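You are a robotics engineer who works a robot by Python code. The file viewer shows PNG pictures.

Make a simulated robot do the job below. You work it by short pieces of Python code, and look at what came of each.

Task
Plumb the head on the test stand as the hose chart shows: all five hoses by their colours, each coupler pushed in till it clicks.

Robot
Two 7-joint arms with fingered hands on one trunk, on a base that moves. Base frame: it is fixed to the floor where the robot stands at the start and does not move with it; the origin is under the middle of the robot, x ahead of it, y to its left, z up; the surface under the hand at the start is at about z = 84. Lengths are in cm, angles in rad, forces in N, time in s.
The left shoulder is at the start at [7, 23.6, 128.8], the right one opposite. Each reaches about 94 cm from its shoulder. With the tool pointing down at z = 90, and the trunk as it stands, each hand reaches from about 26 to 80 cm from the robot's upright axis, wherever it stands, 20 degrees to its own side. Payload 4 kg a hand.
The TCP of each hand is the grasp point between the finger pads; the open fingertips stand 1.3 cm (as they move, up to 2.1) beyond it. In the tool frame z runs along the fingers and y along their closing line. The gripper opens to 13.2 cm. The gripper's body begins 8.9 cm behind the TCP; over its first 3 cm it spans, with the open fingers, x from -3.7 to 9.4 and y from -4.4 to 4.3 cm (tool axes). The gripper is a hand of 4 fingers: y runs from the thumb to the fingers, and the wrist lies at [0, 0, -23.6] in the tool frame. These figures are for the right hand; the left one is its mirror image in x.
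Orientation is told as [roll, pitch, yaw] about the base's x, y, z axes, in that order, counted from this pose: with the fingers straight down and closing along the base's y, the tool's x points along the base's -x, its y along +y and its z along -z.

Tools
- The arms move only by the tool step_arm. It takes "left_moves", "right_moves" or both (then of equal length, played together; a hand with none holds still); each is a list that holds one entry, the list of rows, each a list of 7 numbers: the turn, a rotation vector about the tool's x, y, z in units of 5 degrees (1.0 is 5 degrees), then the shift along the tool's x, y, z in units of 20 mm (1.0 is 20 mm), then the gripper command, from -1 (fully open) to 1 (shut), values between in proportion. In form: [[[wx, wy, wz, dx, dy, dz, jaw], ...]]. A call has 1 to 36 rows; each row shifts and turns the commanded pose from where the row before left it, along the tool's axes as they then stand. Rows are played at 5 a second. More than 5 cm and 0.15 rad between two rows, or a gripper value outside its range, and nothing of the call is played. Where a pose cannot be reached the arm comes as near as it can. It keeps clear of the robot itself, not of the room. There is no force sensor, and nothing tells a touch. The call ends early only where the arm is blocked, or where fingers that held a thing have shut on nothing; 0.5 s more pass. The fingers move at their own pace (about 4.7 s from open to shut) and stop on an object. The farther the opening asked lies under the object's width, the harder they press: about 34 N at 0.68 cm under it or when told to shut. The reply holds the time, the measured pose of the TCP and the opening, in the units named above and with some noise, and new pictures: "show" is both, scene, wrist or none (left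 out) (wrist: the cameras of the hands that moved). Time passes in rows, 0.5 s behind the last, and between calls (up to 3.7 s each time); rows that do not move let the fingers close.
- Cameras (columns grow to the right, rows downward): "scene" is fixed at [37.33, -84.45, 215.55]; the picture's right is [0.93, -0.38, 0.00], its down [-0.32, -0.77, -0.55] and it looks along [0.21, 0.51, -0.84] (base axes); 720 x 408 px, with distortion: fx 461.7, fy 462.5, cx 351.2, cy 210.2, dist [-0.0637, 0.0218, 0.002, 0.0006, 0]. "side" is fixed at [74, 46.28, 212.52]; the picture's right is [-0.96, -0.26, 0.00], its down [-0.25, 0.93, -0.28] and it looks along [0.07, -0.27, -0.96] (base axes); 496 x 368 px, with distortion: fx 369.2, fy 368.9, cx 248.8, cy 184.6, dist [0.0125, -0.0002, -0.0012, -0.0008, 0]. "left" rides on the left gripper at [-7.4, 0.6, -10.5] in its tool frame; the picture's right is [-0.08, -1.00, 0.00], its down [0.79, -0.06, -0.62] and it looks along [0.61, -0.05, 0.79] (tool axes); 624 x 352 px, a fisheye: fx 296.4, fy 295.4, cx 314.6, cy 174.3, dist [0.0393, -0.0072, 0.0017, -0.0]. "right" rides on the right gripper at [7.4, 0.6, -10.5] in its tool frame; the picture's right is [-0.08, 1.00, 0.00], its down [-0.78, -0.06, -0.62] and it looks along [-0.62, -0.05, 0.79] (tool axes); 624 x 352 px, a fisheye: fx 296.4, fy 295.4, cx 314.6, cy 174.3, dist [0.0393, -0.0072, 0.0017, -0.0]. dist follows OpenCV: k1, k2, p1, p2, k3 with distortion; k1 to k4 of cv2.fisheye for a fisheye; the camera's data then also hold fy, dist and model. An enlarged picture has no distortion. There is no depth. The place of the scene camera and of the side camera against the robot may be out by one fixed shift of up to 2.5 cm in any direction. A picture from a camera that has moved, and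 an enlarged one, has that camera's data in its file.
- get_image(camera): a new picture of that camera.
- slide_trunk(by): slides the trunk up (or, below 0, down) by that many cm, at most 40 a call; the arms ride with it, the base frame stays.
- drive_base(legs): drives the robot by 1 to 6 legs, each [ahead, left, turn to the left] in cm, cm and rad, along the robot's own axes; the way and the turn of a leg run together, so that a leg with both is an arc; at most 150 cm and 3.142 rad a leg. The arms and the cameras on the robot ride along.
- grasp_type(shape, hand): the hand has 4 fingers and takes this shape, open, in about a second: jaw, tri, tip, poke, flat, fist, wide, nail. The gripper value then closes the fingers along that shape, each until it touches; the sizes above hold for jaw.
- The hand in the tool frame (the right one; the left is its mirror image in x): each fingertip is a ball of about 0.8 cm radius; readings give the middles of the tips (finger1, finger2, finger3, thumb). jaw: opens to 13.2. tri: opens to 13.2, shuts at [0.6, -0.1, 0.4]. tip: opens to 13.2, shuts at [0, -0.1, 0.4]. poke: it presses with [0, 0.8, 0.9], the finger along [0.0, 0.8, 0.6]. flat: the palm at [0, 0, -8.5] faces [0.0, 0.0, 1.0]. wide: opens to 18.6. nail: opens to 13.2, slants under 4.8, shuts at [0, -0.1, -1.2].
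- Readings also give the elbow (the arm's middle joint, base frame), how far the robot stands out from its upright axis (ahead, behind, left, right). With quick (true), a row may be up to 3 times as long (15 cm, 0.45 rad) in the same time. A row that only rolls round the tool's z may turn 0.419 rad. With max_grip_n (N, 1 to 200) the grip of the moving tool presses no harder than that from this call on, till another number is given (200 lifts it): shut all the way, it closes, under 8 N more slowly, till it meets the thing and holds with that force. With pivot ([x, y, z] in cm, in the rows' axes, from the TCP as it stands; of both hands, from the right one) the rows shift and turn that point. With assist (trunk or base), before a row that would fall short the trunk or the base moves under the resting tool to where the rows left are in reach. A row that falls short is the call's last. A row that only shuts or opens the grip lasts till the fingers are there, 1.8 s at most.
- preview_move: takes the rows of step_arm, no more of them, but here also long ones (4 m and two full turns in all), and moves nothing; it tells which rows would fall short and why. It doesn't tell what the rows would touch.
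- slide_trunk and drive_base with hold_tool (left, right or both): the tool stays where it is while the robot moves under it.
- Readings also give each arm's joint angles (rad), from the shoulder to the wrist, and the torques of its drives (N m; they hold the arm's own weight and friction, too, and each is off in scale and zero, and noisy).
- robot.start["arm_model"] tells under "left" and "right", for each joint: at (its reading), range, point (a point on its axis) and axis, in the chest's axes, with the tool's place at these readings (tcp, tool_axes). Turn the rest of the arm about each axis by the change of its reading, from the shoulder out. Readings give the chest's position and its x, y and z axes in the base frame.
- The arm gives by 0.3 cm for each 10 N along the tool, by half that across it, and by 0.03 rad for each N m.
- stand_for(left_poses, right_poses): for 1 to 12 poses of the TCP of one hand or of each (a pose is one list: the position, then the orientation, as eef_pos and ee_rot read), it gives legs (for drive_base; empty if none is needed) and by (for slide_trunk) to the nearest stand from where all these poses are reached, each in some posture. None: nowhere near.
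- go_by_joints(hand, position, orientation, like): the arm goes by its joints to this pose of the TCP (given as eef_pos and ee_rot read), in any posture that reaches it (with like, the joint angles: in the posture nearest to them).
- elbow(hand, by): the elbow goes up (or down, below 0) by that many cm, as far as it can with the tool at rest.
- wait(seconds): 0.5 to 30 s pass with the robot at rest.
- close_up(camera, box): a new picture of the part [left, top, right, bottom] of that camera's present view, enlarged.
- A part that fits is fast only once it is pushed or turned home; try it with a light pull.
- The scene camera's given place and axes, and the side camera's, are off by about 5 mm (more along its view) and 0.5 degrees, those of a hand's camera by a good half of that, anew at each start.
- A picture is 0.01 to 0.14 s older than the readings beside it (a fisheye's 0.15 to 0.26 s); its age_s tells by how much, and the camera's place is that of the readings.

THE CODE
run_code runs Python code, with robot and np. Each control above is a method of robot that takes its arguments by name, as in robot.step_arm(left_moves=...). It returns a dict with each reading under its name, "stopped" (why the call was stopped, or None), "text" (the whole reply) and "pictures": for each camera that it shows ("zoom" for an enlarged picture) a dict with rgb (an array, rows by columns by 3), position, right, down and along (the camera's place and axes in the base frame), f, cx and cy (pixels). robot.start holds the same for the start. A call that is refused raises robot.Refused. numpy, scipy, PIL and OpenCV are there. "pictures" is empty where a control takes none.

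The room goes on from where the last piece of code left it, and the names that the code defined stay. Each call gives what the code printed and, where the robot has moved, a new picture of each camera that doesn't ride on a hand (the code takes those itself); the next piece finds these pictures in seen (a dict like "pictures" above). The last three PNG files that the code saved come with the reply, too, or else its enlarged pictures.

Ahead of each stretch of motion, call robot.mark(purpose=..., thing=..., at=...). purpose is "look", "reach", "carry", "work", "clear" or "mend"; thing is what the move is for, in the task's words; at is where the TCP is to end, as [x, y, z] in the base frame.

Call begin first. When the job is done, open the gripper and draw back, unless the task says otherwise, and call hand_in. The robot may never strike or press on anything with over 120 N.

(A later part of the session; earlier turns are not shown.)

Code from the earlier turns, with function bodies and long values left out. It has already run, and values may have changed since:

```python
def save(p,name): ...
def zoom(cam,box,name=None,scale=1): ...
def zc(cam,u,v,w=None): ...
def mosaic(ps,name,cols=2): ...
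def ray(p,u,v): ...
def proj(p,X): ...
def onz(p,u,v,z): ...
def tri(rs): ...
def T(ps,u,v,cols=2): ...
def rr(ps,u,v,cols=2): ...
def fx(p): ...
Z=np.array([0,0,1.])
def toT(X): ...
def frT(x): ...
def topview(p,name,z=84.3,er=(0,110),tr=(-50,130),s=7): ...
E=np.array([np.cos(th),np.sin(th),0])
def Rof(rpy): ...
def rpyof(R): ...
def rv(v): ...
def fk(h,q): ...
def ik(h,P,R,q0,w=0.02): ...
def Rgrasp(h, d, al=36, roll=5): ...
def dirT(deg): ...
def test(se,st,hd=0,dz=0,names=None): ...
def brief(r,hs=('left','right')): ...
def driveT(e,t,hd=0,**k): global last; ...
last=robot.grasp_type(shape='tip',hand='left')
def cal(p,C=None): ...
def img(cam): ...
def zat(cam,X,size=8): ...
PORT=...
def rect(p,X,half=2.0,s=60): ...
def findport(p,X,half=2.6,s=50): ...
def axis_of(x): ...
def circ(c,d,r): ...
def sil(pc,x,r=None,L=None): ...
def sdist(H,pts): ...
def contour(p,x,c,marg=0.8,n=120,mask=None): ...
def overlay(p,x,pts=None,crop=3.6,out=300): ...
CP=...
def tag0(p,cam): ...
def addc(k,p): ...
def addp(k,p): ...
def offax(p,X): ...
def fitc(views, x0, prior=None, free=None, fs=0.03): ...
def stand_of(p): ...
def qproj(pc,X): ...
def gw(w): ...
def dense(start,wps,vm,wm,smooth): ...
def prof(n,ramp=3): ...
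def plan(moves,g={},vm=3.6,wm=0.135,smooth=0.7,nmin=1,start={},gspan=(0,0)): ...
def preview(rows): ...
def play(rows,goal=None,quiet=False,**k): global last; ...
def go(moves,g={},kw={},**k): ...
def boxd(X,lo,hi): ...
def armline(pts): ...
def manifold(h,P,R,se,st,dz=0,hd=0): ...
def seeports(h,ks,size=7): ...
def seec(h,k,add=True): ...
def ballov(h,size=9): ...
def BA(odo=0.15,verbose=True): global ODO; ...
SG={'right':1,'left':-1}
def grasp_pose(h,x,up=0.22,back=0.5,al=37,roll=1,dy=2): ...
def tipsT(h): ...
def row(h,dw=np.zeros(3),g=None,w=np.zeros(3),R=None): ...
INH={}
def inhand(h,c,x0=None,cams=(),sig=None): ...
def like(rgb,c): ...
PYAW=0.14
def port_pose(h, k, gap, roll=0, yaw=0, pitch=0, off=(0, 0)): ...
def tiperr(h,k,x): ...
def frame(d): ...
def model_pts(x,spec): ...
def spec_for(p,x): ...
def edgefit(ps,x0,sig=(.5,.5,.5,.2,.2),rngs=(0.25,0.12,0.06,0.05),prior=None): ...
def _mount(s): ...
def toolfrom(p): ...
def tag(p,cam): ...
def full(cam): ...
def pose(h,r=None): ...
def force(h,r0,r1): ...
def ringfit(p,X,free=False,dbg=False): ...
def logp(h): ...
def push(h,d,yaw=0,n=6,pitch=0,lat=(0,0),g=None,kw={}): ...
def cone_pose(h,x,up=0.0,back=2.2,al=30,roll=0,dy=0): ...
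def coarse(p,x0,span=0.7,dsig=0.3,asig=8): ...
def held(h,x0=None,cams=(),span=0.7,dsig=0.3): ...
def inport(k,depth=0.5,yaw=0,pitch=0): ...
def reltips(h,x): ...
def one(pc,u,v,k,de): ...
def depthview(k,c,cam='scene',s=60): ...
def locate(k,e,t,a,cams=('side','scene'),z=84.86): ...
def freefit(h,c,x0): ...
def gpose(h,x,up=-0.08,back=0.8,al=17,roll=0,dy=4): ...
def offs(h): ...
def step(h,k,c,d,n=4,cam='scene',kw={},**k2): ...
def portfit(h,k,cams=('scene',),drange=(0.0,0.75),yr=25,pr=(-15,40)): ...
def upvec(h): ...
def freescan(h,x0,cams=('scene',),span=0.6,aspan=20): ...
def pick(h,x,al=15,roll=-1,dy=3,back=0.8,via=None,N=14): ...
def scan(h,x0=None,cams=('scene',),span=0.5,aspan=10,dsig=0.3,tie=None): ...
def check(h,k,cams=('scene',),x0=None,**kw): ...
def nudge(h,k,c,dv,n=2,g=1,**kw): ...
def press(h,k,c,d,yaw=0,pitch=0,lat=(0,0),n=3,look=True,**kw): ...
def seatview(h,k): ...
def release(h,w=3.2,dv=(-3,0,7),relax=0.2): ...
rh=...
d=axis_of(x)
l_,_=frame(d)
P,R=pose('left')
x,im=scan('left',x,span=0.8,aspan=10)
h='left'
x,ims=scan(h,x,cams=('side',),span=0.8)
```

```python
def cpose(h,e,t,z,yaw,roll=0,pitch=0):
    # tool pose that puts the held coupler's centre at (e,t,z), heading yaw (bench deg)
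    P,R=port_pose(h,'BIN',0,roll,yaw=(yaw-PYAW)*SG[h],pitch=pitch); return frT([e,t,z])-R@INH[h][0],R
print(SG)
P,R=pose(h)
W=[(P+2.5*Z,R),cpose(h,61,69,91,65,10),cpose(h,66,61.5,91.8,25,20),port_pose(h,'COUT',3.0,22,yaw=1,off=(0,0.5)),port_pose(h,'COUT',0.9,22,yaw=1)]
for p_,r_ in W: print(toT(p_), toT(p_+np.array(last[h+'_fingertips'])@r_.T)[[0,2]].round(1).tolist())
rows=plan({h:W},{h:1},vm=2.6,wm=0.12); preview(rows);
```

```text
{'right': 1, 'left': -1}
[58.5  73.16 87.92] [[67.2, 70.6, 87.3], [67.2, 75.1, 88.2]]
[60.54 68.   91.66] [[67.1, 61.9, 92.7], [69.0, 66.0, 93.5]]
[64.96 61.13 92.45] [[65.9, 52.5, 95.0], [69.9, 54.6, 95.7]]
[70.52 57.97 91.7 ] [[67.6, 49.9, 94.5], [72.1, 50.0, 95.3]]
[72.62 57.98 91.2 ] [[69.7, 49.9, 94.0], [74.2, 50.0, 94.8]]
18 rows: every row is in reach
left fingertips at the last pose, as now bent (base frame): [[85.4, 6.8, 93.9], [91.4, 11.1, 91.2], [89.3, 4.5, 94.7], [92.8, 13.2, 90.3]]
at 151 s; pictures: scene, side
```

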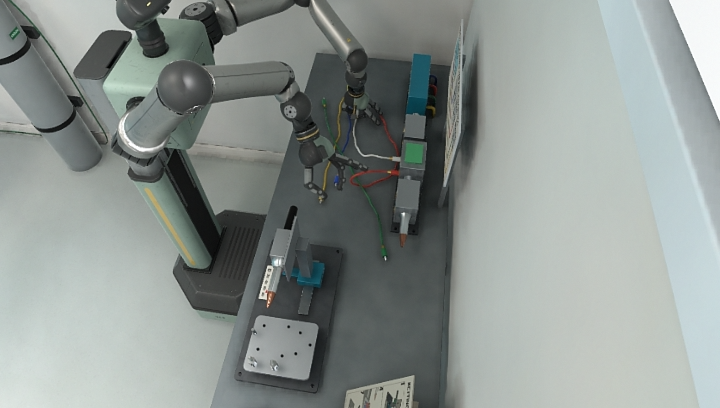

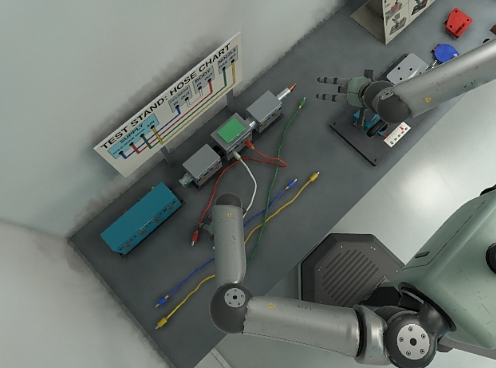

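```python
k='COUT'; c='w'; RL=19
W=[(P+2.5*Z,R),cpose(h,61,69,91,65,10),cpose(h,66,61.5,91.8,25,RL),port_pose(h,k,3.2,RL,yaw=1,off=(0,0.5)),port_pose(h,k,1.1,RL,yaw=1)]
robot.mark(purpose='carry',thing='white hose coupler to COLLIMATOR OUT',at=[float(v) for v in W[-1][0]])
go({h:W},{h:1},vm=2.6,wm=0.12)
x,OFF,e,ims=check(h,k,cams=('scene',),span=0.6,aspan=20)
mosaic(ims,'m.png',2); save(img('left'),'l.png')
```

```text
t 155.0 stopped None base [  4.58  37.44 128.89] 0.0
  left T [72.53 57.85 91.03] w 1.13 q [ 1.72  0.6  -2.15  1.31 -0.73  0.35  0.81] elb [ 41.82  78.47 131.5 ] 
    tau [23.01 -1.05  8.24 -1.9   0.99  0.05  0.45] tips [-0.05, 1.28, 0.5] [0.02, -1.63, 0.35]
  err left [-0.03 -0.03 -0.16] [ 0.09 -0.1   0.06]
scan [73.48 57.78 90.4 ] [-1.03  2.27] score 2.86 in tool [ 0.94 -0.15  0.84] [ 0.99 -0.04  0.15]
ring off [ 0.02 -0.09] TIP-PORT [-1.15 -0.09  0.04] idle front -2.24
pinch along -1.01 above 0.27
m.png tile 420 420
at 155 s; pictures: scene, side, m.png, l.png
```

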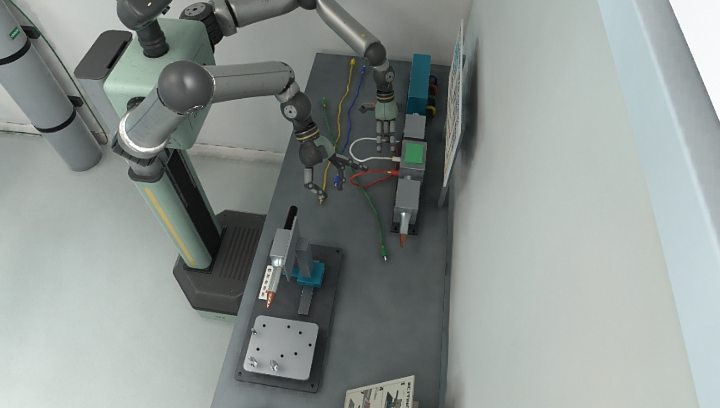

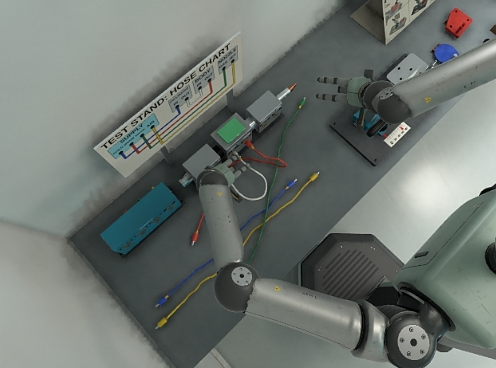

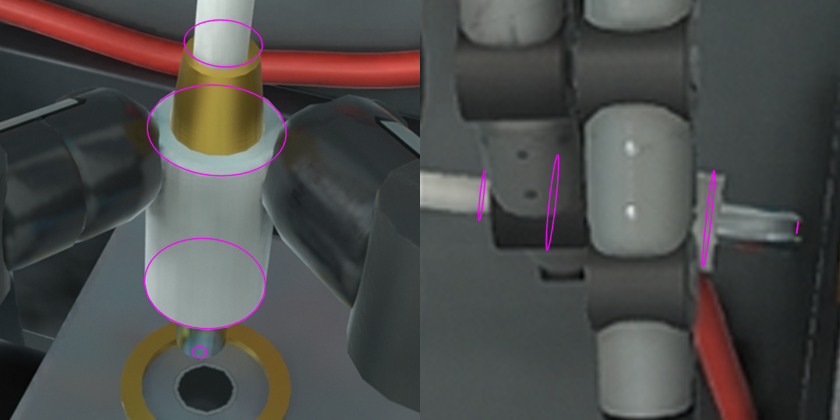

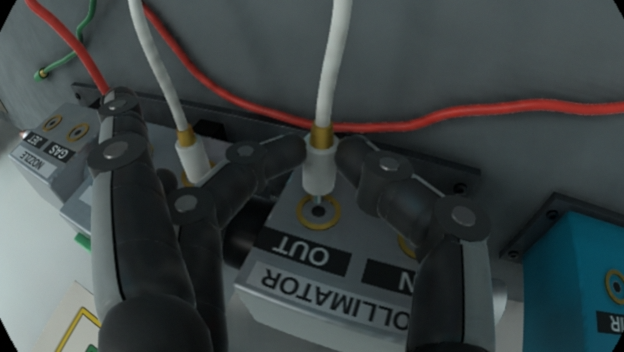

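```python
robot.mark(purpose='work',thing='push white coupler into COLLIMATOR OUT',at=[float(v) for v in port_pose(h,k,-1.2,RL,yaw=1)[0]])
r0=last; D_=[]; CAMD='scene'
x,e,F=nudge(h,k,c,[1.1,-e[1],-e[2]],n=3)
r0=last
mosaic(D_,'m.png',2)
```

```text
t 156.0 F [-0.14  0.22  0.14] w 1.13 [-0.05, 1.28, 0.5] [0.02, -1.63, 0.35]
scan [74.59 58.01 90.46] [-1.17  1.91] score 2.82 in tool [ 0.93 -0.14  0.84] [ 0.99 -0.03  0.15]
ring off [0.24 0.16] TIP-PORT [-0.04 -0.08 -0.17] idle front -1.09
pinch along -1.0 above 0.26
scene sleeve front -2.37 rear -1.92
m.png tile 420 420
at 156 s; pictures: scene, side, m.png
```

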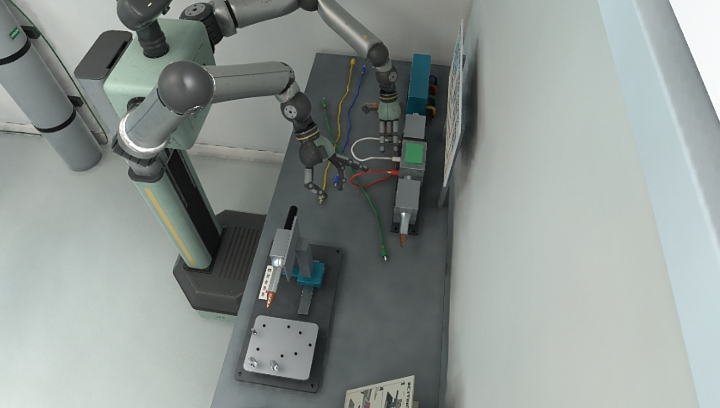

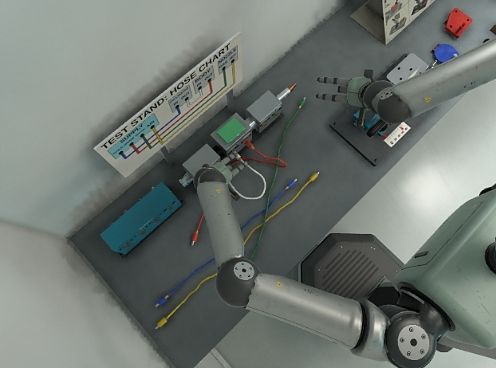

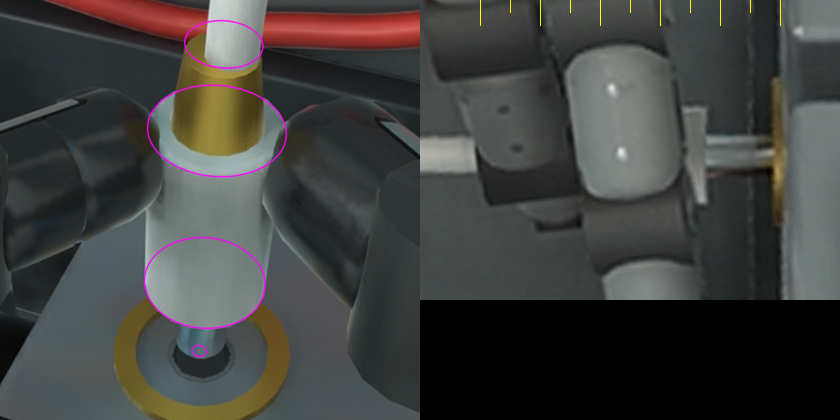

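```python
D_=[]
x,e,F=nudge(h,k,c,[0.3,0.06,0.12])
mosaic(D_,'m.png',2)
```

```text
t 156.7 F [ 2.38 -0.1  -0.41] w 1.14 [0.04, 1.16, 0.46] [0.02, -1.63, 0.35]
scan [74.78 57.95 90.55] [-1.95  2.83] score 2.88 in tool [ 0.92 -0.13  0.85] [ 0.99 -0.02  0.14]
ring off [0.06 0.1 ] TIP-PORT [0.16 0.   0.02] idle front -0.91
pinch along -0.94 above 0.31
scene sleeve front -2.35 rear -1.92
m.png tile 420 420
at 157 s; pictures: scene, side, m.png
```

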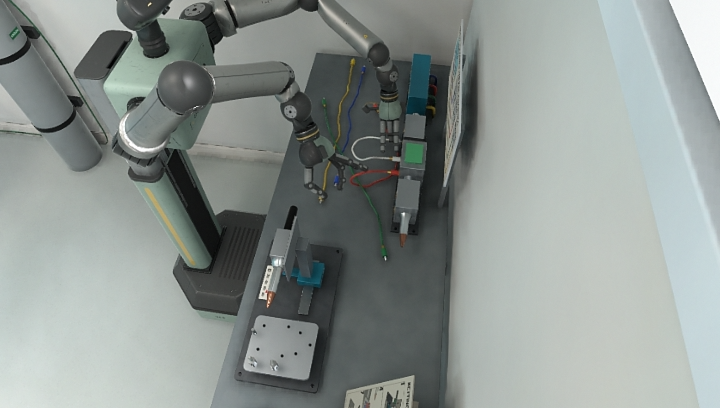

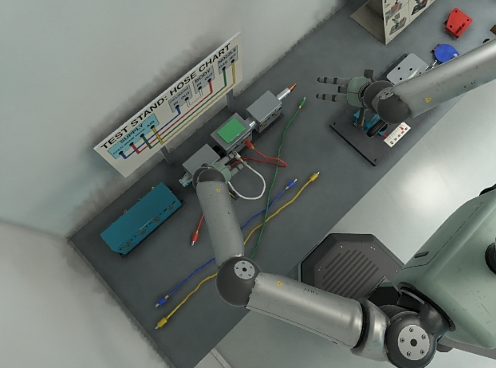

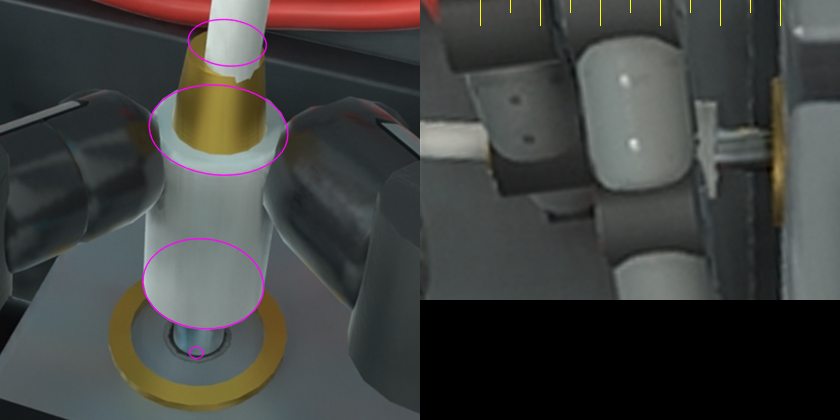

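```python
D_=[]
x,e,F=nudge(h,k,c,[0.5,-0.1,0.18],n=3,max_grip_n=22)
mosaic(D_,'m.png',2)
```

```text
t 157.6 F [ 3.87 -0.18  2.29] w 1.13 [0.01, 1.09, 0.37] [0.0, -1.52, 0.3]
scan [75.15 57.96 90.69] [-1.76  1.12] score 3.03 in tool [ 0.84 -0.15  0.82] [ 0.99 -0.03  0.17]
ring off [0.03 0.01] TIP-PORT [0.53 0.05 0.18] idle front -0.43
pinch along -0.9 above 0.34
scene sleeve front -1.75 rear -2.3
m.png tile 420 420
at 158 s; pictures: scene, side, m.png
```

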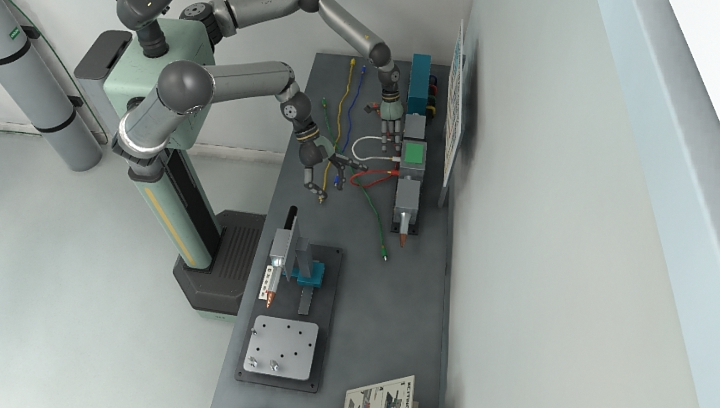

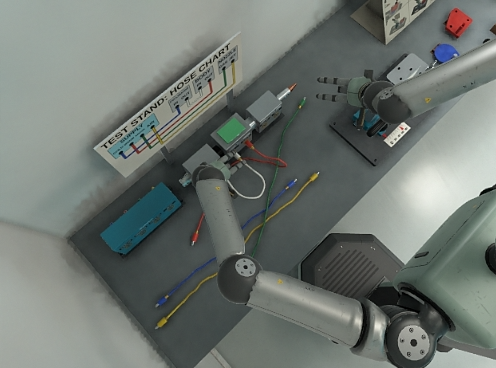

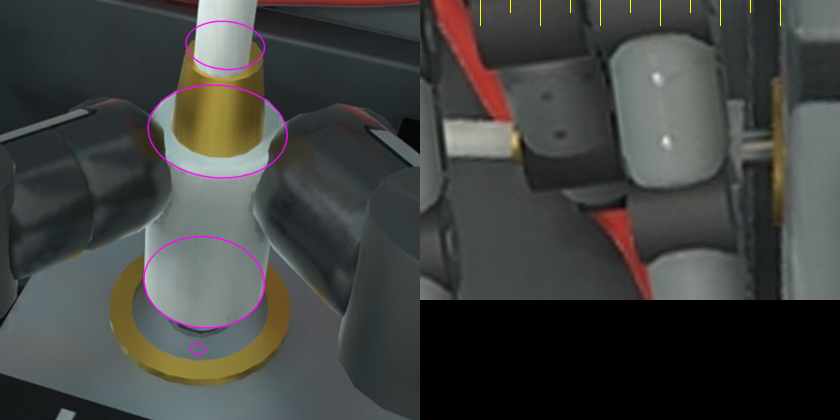

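```python
D_=[]
x,e,F=press(h,k,c,1.05,yaw=5.5,n=4)
D_.append(seatview(h,k)); D_.append(depthview(k,c,'side'))
mosaic(D_,'m.png',2)
```

```text
t 159.3 F [10.32 -0.24 -6.08] w 1.04 [-0.02, 0.83, 0.35] [0.0, -0.88, -0.01]
scan [75.59 57.96 90.8 ] [-1.06 14.07] score 1.69 in tool [ 0.22 -0.24  0.9 ] [ 1.   -0.05 -0.08]
ring off [0.03 0.05] TIP-PORT [0.89 0.08 0.83] idle front -0.09
pinch along -0.18 above 0.74
scene sleeve front -1.22 rear -1.95
m.png tile 420 420
at 159 s; pictures: scene, side, m.png
```

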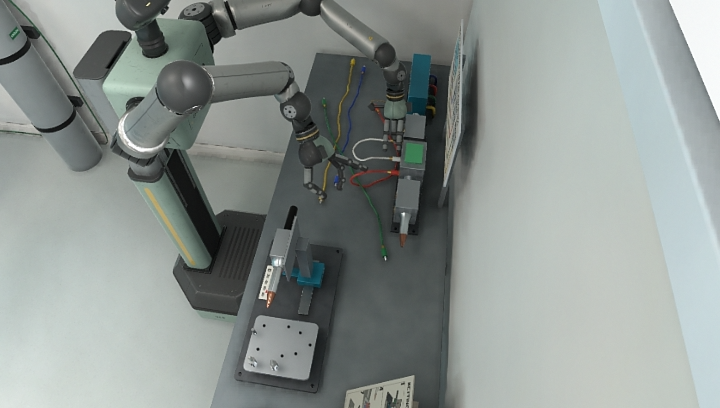

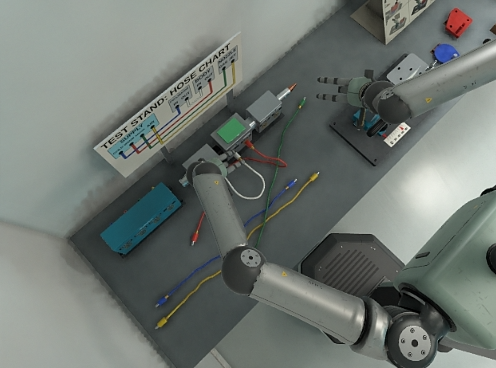

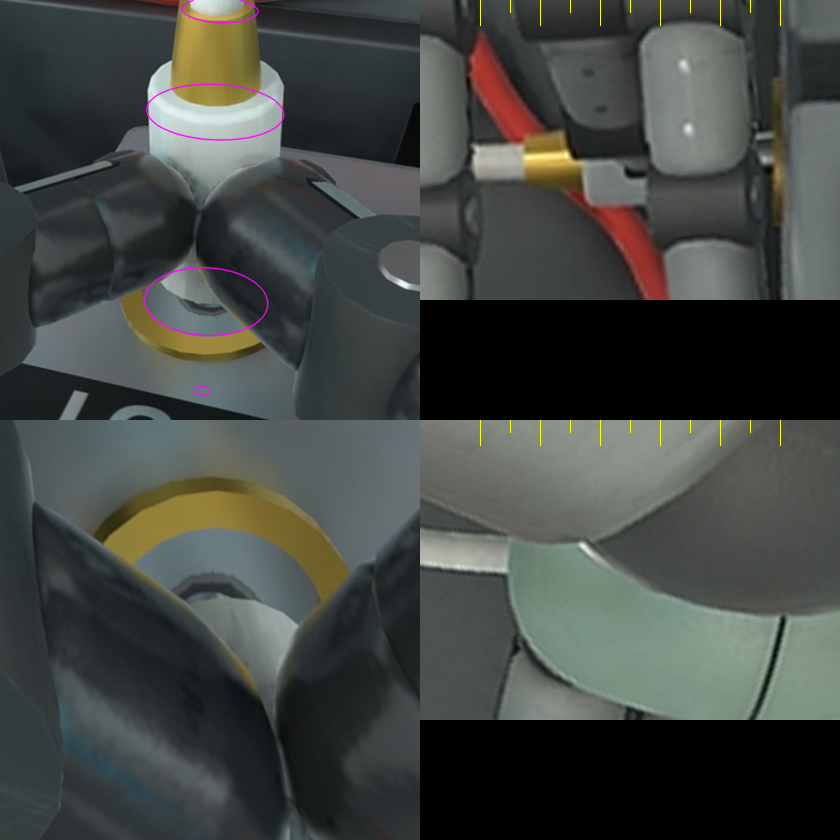

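```python
P,R=pose(h)
robot.mark(purpose='mend',thing='white coupler half in COLLIMATOR OUT',at=[float(v) for v in P-1.4*E+0.6*R[:,2]])
g=gw(2.3); dn=R[:,2]-E*(R[:,2]@E); dn/=np.linalg.norm(dn)
play({h:[row(h,-0.45*E,g=g,R=R),row(h,-0.35*E,g=g,R=R),row(h,-0.6*E+0.2*dn,g=g,R=R),row(h,-0.55*E+0.25*dn,g=g,R=R)]})
print(force(h,r0,last))
x0=np.r_[PORT[k]-1.9*E,0,0]
x,OFF,e,ims=check(h,k,cams=(),x0=x0); reltips(h,x)
mosaic(ims+[depthview(k,c)],'m.png',2)
```

```text
t 160.4 stopped None base [  4.59  37.44 128.77] 0.0
  left T [73.47 57.76 91.05] w 2.26 q [ 1.72  0.54 -2.2   1.22 -0.71  0.44  0.71] elb [ 42.79  77.05 131.56] 
    tau [23.51 -1.94  7.18 -3.1   0.75  0.17  0.35] tips [-0.02, 1.96, 0.5] [-0.01, -2.21, 0.41]
[-0.07  0.39  0.14]
scan [75.33 57.77 90.47] [-0.54  4.07] score 2.7 in tool [ 1.59 -0.39  0.82] [ 0.99 -0.13  0.09]
ring off [-0.1  -0.03] TIP-PORT [0.7  0.05 0.13] idle front -2.41
pinch along -1.65 above 0.23
tips rel (along,left,up) finger [-1.92 -1.94  0.88] thumb [-1.38  1.99 -0.41]
scene sleeve front -3.43 rear -1.92
m.png tile 420 420
at 160 s; pictures: scene, side, m.png
```

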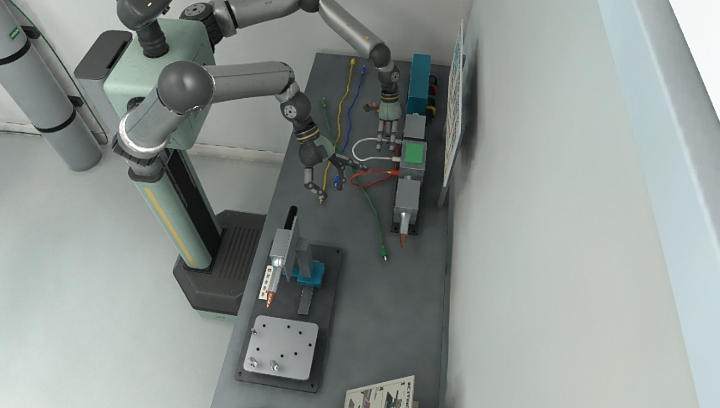

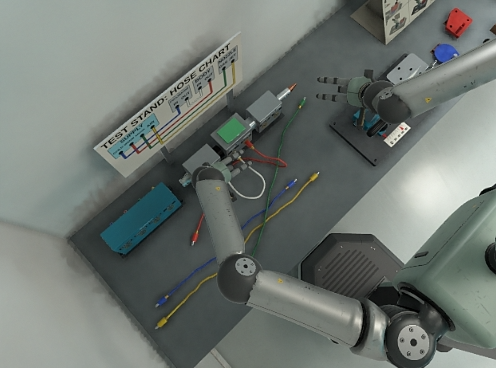

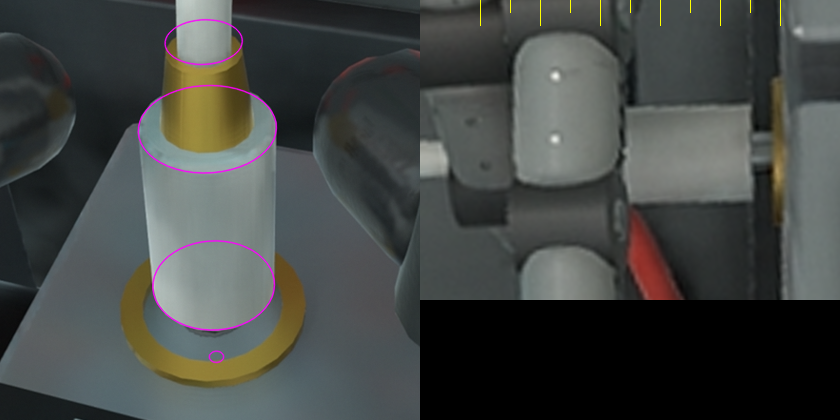

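```python
P,R=pose(h); dn=R[:,2]-E*(R[:,2]@E); dn/=np.linalg.norm(dn)
play({h:[row(h,0.15*dn-0.05*E,g=g,w=Z*np.radians(2.7),R=R),row(h,0.15*dn-0.05*E,g=g,w=Z*np.radians(2.7),R=R),row(h,g=1,R=R)]},max_grip_n=18)
print(force(h,r0,last))
x,OFF,e,ims=check(h,k,cams=(),x0=x); reltips(h,x)
mosaic(ims+[depthview(k,c)],'m.png',2)
```

```text
t 162.6 stopped None base [  4.58  37.44 128.77] 0.0
  left T [73.38 57.71 90.56] w 0.7 q [ 1.71  0.56 -2.17  1.26 -0.72  0.38  0.8 ] elb [ 42.21  77.62 131.17] 
    tau [24.57 -1.65  9.05 -2.88  1.66 -0.09  0.36] tips [0.02, 0.85, 0.53] [-0.04, -1.29, 0.3]
[ 2.21 -0.96  0.98]
scan [75.39 57.82 90.56] [0.24 2.75] score 2.68 in tool [ 1.95 -0.18  0.48] [ 0.99 -0.06  0.13]
ring off [0.02 0.05] TIP-PORT [0.77 0.02 0.07] idle front -1.57
pinch along -1.94 above -0.19
tips rel (along,left,up) finger [-1.97 -0.96  0.01] thumb [-1.92  1.13 -0.48]
scene sleeve front -0.53 rear -1.92
m.png tile 420 420
at 163 s; pictures: scene, side, m.png
```

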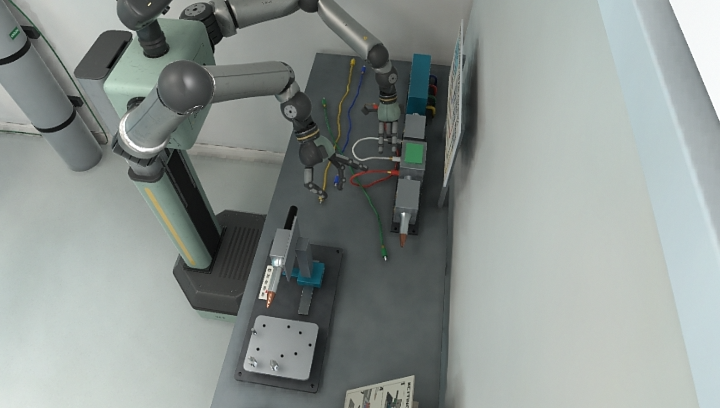

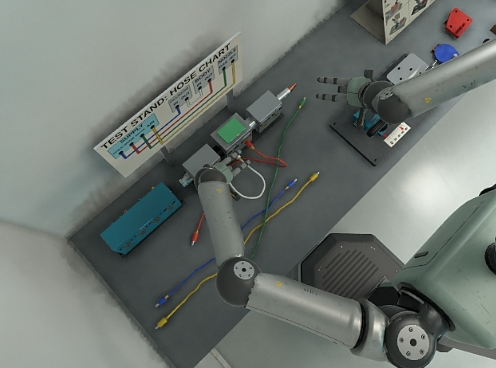

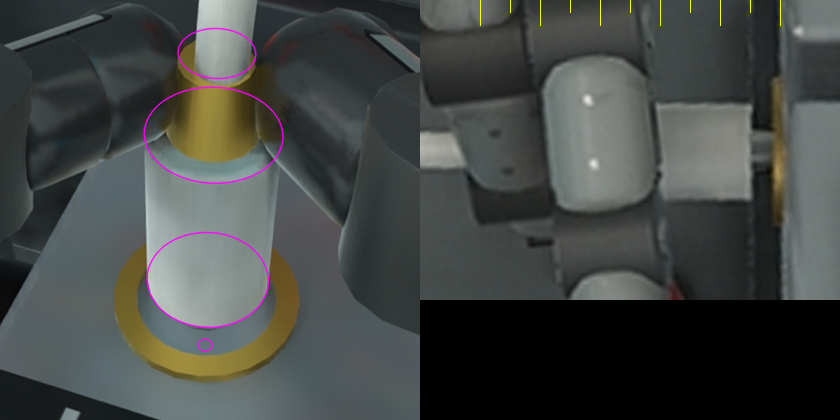

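```python
robot.mark(purpose='work',thing='push white coupler home in COLLIMATOR OUT',at=[float(v) for v in pose(h)[0]+0.6*E])
D_=[]
x,e,F=press(h,k,c,1.2,lat=(0,0.05),n=4,max_grip_n=24)
D_.append(seatview(h,k))
mosaic(D_,'m.png',3)
```

```text
t 163.8 F [15.27 -0.6   1.37] w 0.64 [-0.03, 0.9, 0.35] [-0.04, -1.1, 0.24]
scan [76.07 57.83 90.44] [-1.04  4.83] score 2.33 in tool [ 2.16 -0.11  0.4 ] [ 1.   -0.03  0.09]
ring off [-0.02 -0.03] TIP-PORT [1.44 0.   0.13] idle front -0.84
pinch along -2.19 above -0.1
scene sleeve front -2.07 rear -1.92
m.png tile 420 420
at 164 s; pictures: scene, side, m.png
```

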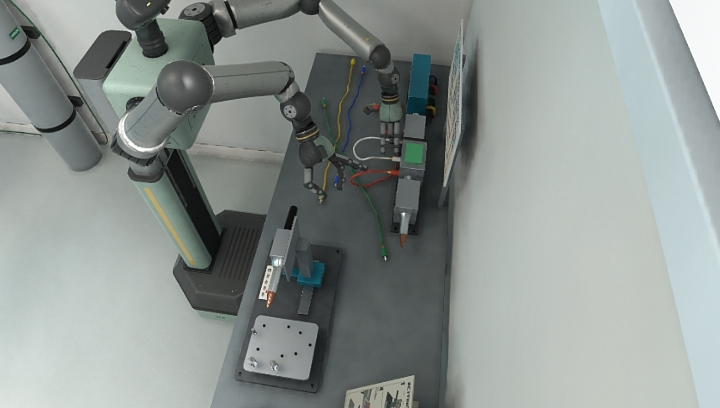

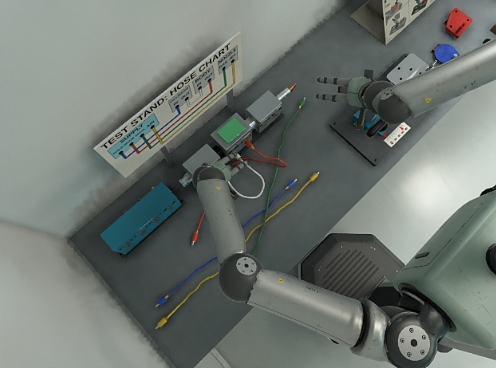

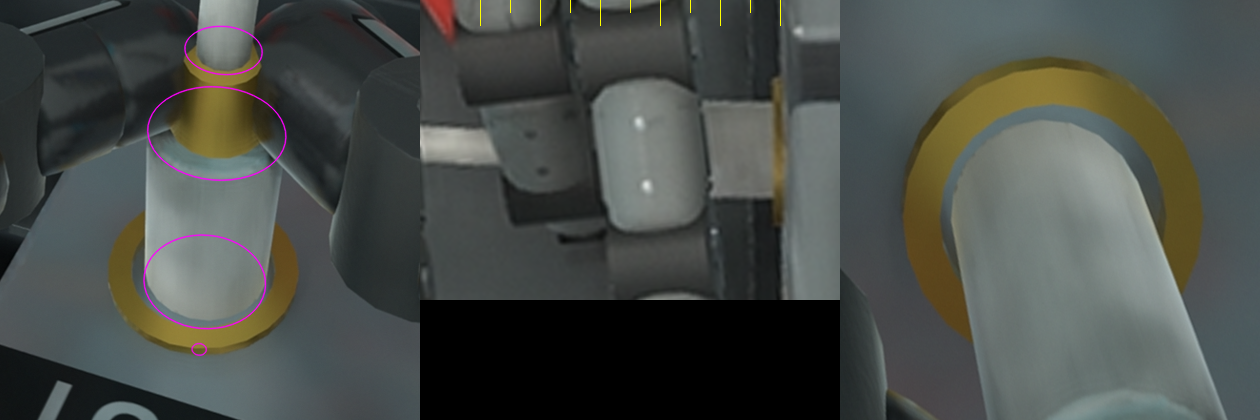

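```python
D_=[]
press(h,k,c,-1.25,look=False); D_.append(seatview(h,k))
D_+=locate('rL',65.4,79,119,cams=('side',))
mosaic(D_,'m.png',3)
```

```text
t 164.7 F [-6.46 -0.79  2.35] w 0.63 [0.0, 0.76, 0.47] [-0.04, -1.1, 0.24]
scene sleeve front -2.28 rear -1.92
rL [65.44 78.96 84.86] [119.67  -0.  ] 8.6
m.png tile 420 420
at 165 s; pictures: scene, side, m.png
```

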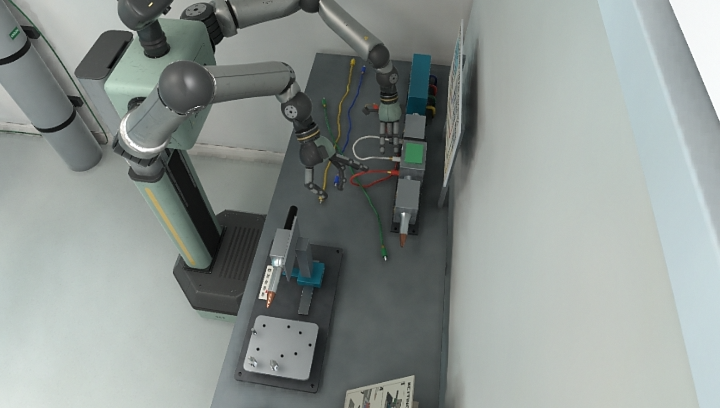

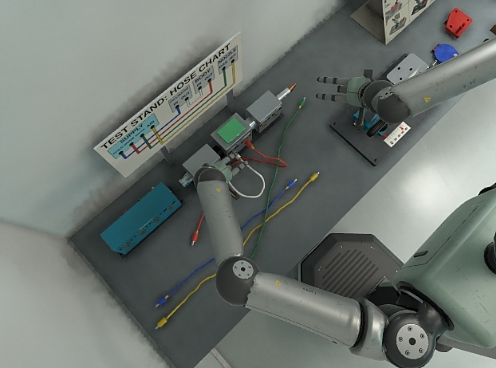

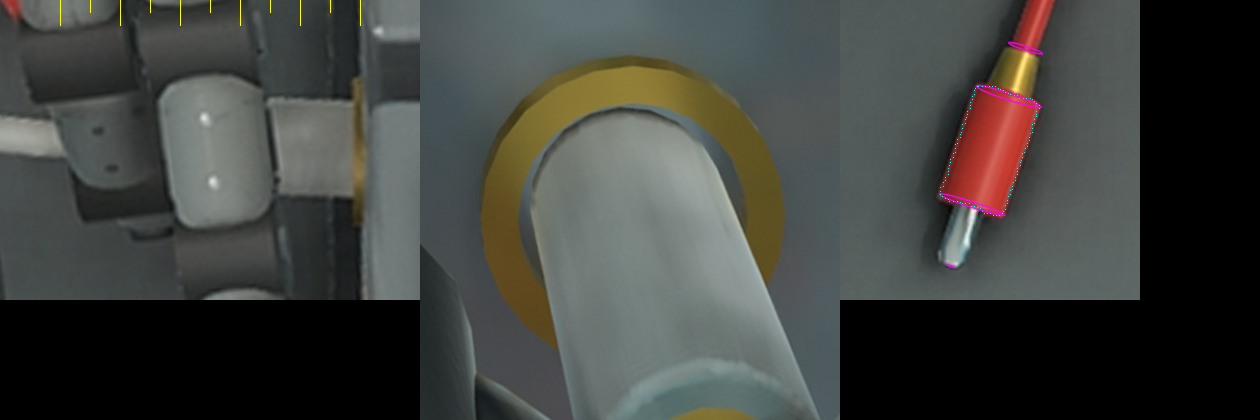

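```python
x=CP['rL'].copy()
def leave(h,W,w=3.0,relax=0.4,dv=(-3,0,6),vm=3.6,wm=0.135,dry=False):
    # open, draw up and back, and flow on through the waypoints W
    g=gw(w); P,R=pose(h); rows=[row(h,relax*E,g=g,R=R),row(h,-0.05*E,g=g,R=R),row(h,-0.1*E+0.1*Z,g=g,R=R)]
    P1=P-0.15*E+0.1*Z; rr=plan({h:[(P1+frT(dv),R)]+W},{h:g},vm=vm,wm=wm,start={h:(P1,R)}); rows={h:rows+rr[h]}
    return preview(rows) if dry else play(rows,{h:W[-1]} if W else None)
Pg,Rg=gpose(h,x,up=0,back=1.1,al=12,roll=0,dy=2)
def hp(h,e,t,z,yaw,al=12,roll=0): return frT([e,t,z]),Rgrasp(h,dirT(yaw),al,roll)
W=[hp(h,64.5,66,96,50,roll=8),hp(h,64.3,75,91.5,105),(Pg+2.6*Z-0.8*E,Rg)]
print(toT(Pg), toT(Pg+Rg@np.array([-2.3,10.2,-1.2])))
leave(h,W,dry=True);
```

```text
[66.07 77.94 85.3 ] [76.27 80.47 85.99]
23 rows: every row is in reach
left fingertips at the last pose, as now bent (base frame): [[104.9, 30.2, 87.6], [96.9, 33.1, 87.5], [104.1, 34.9, 88.0], [95.0, 33.2, 87.6]]
at 165 s; pictures: scene, side
```

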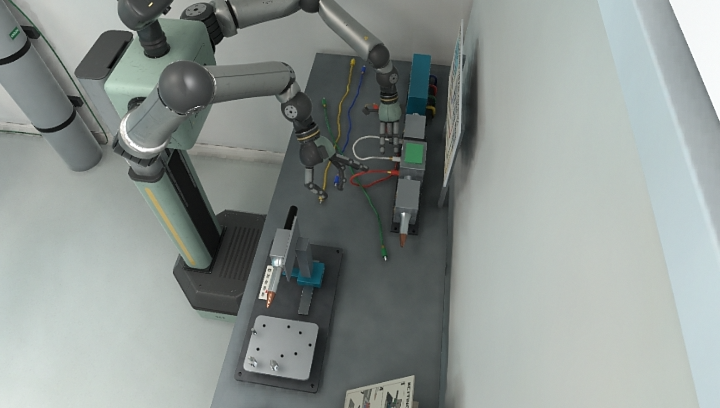

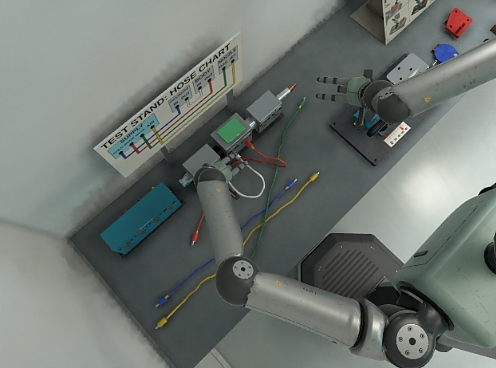

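```python
P,R=pose(h)
robot.mark(purpose='clear',thing='white coupler in COLLIMATOR OUT',at=[float(v) for v in P+frT([-2,1,4.5])])
release(h,w=2.9,dv=(-2,1,4.5),relax=0.4)
robot.mark(purpose='reach',thing='red hose, free coupler',at=[float(v) for v in Pg])
go({h:W})
x,ims=scan(h,CP['rL'],cams=('side',),span=0.6); print(tipsT(h))
mosaic(ims+[depthview('COUT','w'),depthview('BIN','w')],'m.png',2); save(img('left'),'l.png')
```

```text
t 166.6 stopped None base [  4.59  37.44 128.78] 0.0
  left T [71.37 58.82 95.25] w 3.09 q [ 1.8   0.66 -2.13  1.4  -0.8   0.35  0.81] elb [ 40.32  80.44 133.7 ] 
    tau [21.54 -2.59  8.12 -2.71  0.79  0.12  0.39] tips [-0.05, 2.31, 0.43] [0.01, -2.55, 0.32]
t 170.8 stopped None base [  4.58  37.44 128.45] 0.0
  left T [65.2  77.82 87.86] w 3.12 q [ 1.67  0.58 -2.17  1.08 -1.29  0.21  2.56] elb [ 42.15  78.12 129.34] 
    tau [23.45 -0.72  5.63 -2.56 -0.17 -0.28  0.37] tips [-0.05, 2.31, 0.43] [0.01, -2.55, 0.32]
  err left [-0.05 -0.1  -0.03] [-0.33  0.28 -0.04]
scan [65.49 79.07 84.56] [121.01   1.25] score 2.88 in tool [0.26 0.83 3.43] [ 0.98 -0.06  0.18]
[[75.45 80.44 88.49]
 [67.25 78.95 87.42]
 [73.28 84.39 89.39]
 [62.93 76.73 87.58]]
scene sleeve front -0.15 rear -2.82
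scene sleeve front 0.3 rear -2.85
m.png tile 420 420
at 171 s; pictures: scene, side, m.png, l.png
```

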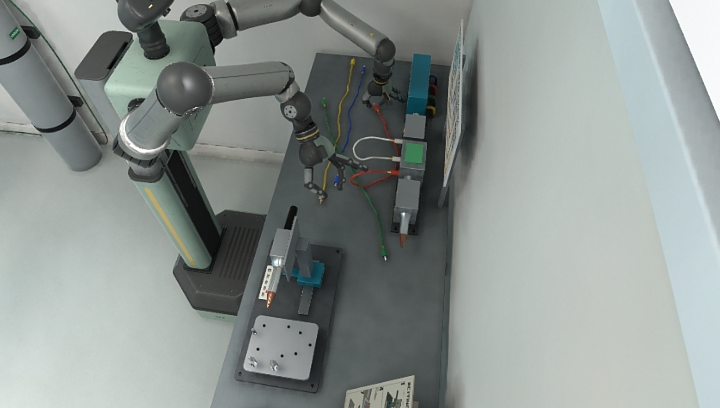

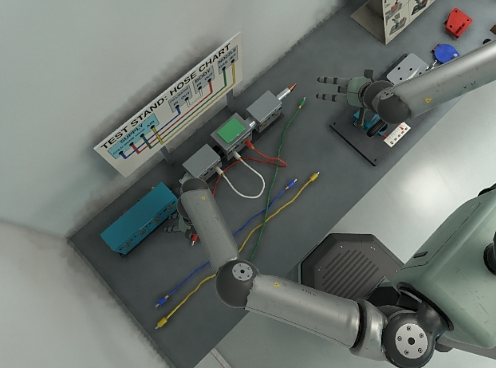

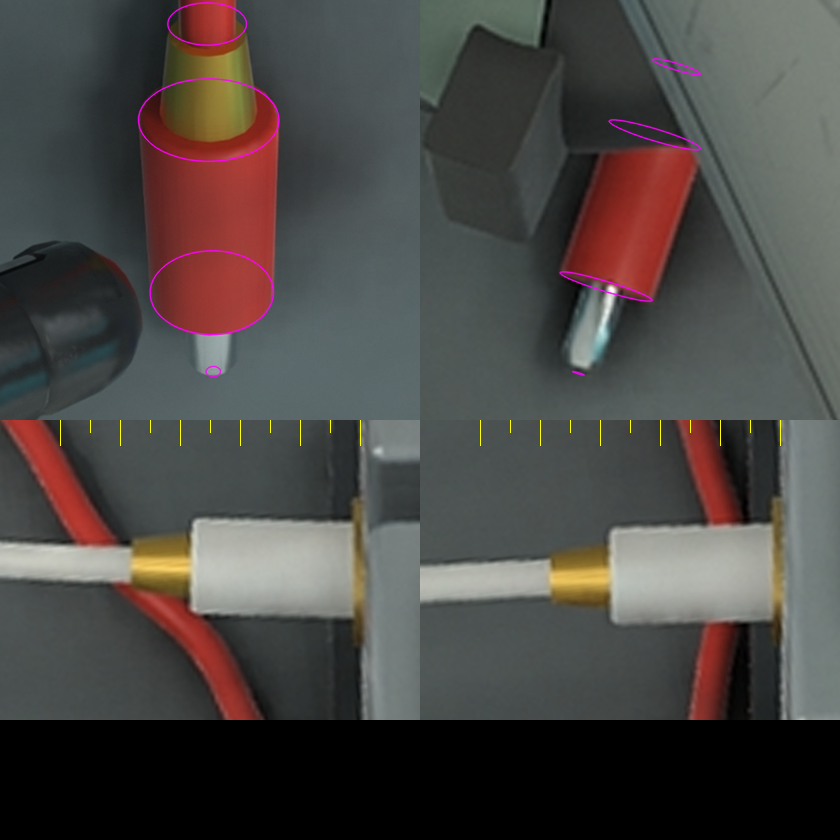

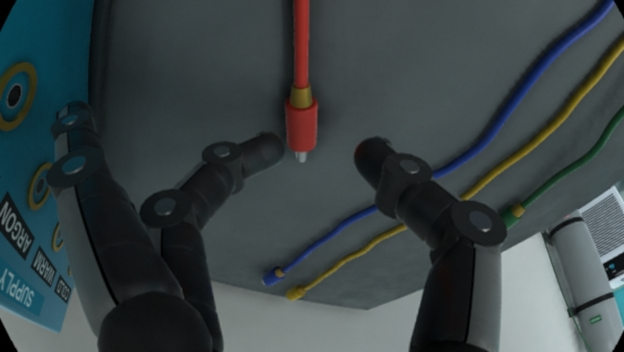

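```python
def onbench(h,x,z=84.84):
    C=cal(full(h))['position']; x=x.copy(); v=x[:3]-C; x[:3]=C+v*(z-C[2])/v[2]; x[4]=0; print('on bench',toT(x[:3]),np.degrees(x[3])); return x
x=onbench(h,x); x[:3]=(x[:3]+CP['rL'][:3])/2
Pg,Rg=gpose(h,x,up=0.0,back=1.05,al=12,roll=-0.5,dy=1)
r0=last
go({h:[(Pg-0.25*E+0.9*Z,Rg),(Pg-0.15*E,Rg)]},vm=1.2,nmin=4)
print(force(h,r0,last)); print(tipsT(h))
x,ims=scan(h,x,cams=(),span=0.4); offs(h); reltips(h,x); mosaic(ims,'m.png',2)
```

```text
on bench [65.6  78.86 84.84] 121.01126741905942
t 172.1 stopped None base [  4.58  37.44 128.24] 0.0
  left T [66.   77.81 85.51] w 3.18 q [ 1.6   0.52 -2.17  0.96 -1.27  0.24  2.55] elb [ 43.07  76.24 127.42] 
    tau [21.95 -1.23  4.41 -3.14  0.17 -0.26  0.38] tips [-0.05, 2.31, 0.43] [0.01, -2.55, 0.32]
  err left [ 0.11 -0.06  0.23] [ 0.11 -0.1  -0.1 ]
[ 0.83  0.5  -3.53]
[[76.23 80.89 86.13]
 [68.1  79.08 85.07]
 [73.91 84.75 87.04]
 [63.87 76.69 85.22]]
scan [65.54 78.91 84.85] [119.88   1.45] score 2.76 in tool [1.   0.01 0.89] [0.98 0.   0.18]
pinch along -1.1 above 0.32
tips rel (along,left,up) finger [-1.12 -2.31  0.25] thumb [-1.08  2.55  0.4 ]
m.png tile 420 420
at 172 s; pictures: scene, side, m.png
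```

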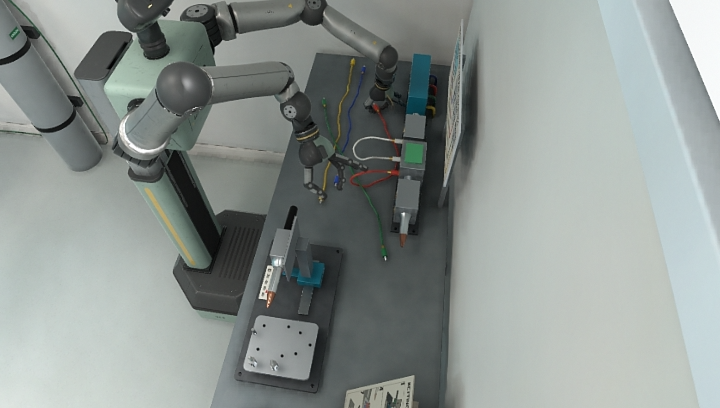

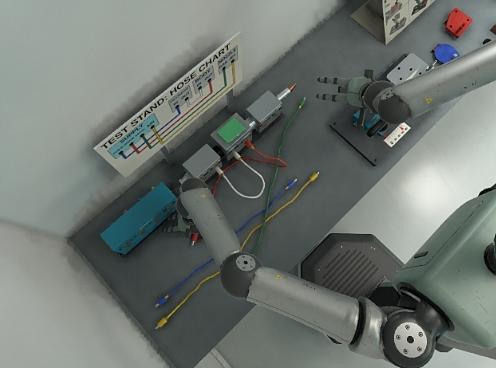

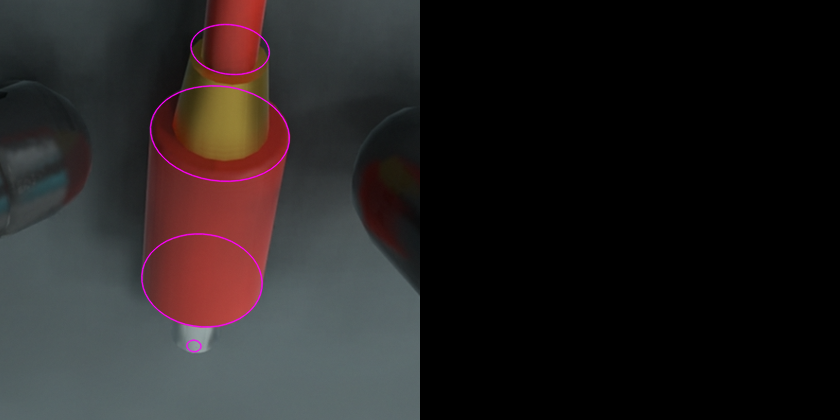

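```python
play({h:[row(h,g=1)]*2},max_grip_n=14)
x,ims=scan(h,x,cams=(),span=0.5); offs(h)
save(zat('scene',frT([66,48,86]),34),'s.png')
topview(cal(zat('side',frT([63,60,85]),120)),'c.png',z=84.6,er=(35,90),tr=(5,115),s=11)
save(zat('side',frT([66,48,86]),34),'s2.png')
```

```text
t 174.2 stopped None base [  4.58  37.44 128.24] 0.0
  left T [66.03 77.78 85.47] w 1.39 q [ 1.6   0.52 -2.17  0.96 -1.27  0.24  2.55] elb [ 43.1   76.24 127.59] 
    tau [21.76 -0.27  4.51 -2.55  0.36 -0.33  0.43] tips [0.02, 1.22, 0.4] [0.05, -1.51, 0.31]
scan [65.44 78.81 84.91] [120.33   3.66] score 2.79 in tool [ 1.03 -0.13  0.8 ] [ 0.99 -0.01  0.15]
pinch along -1.05 above 0.29
at 174 s; pictures: scene, side, s.png, c.png, s2.png
```

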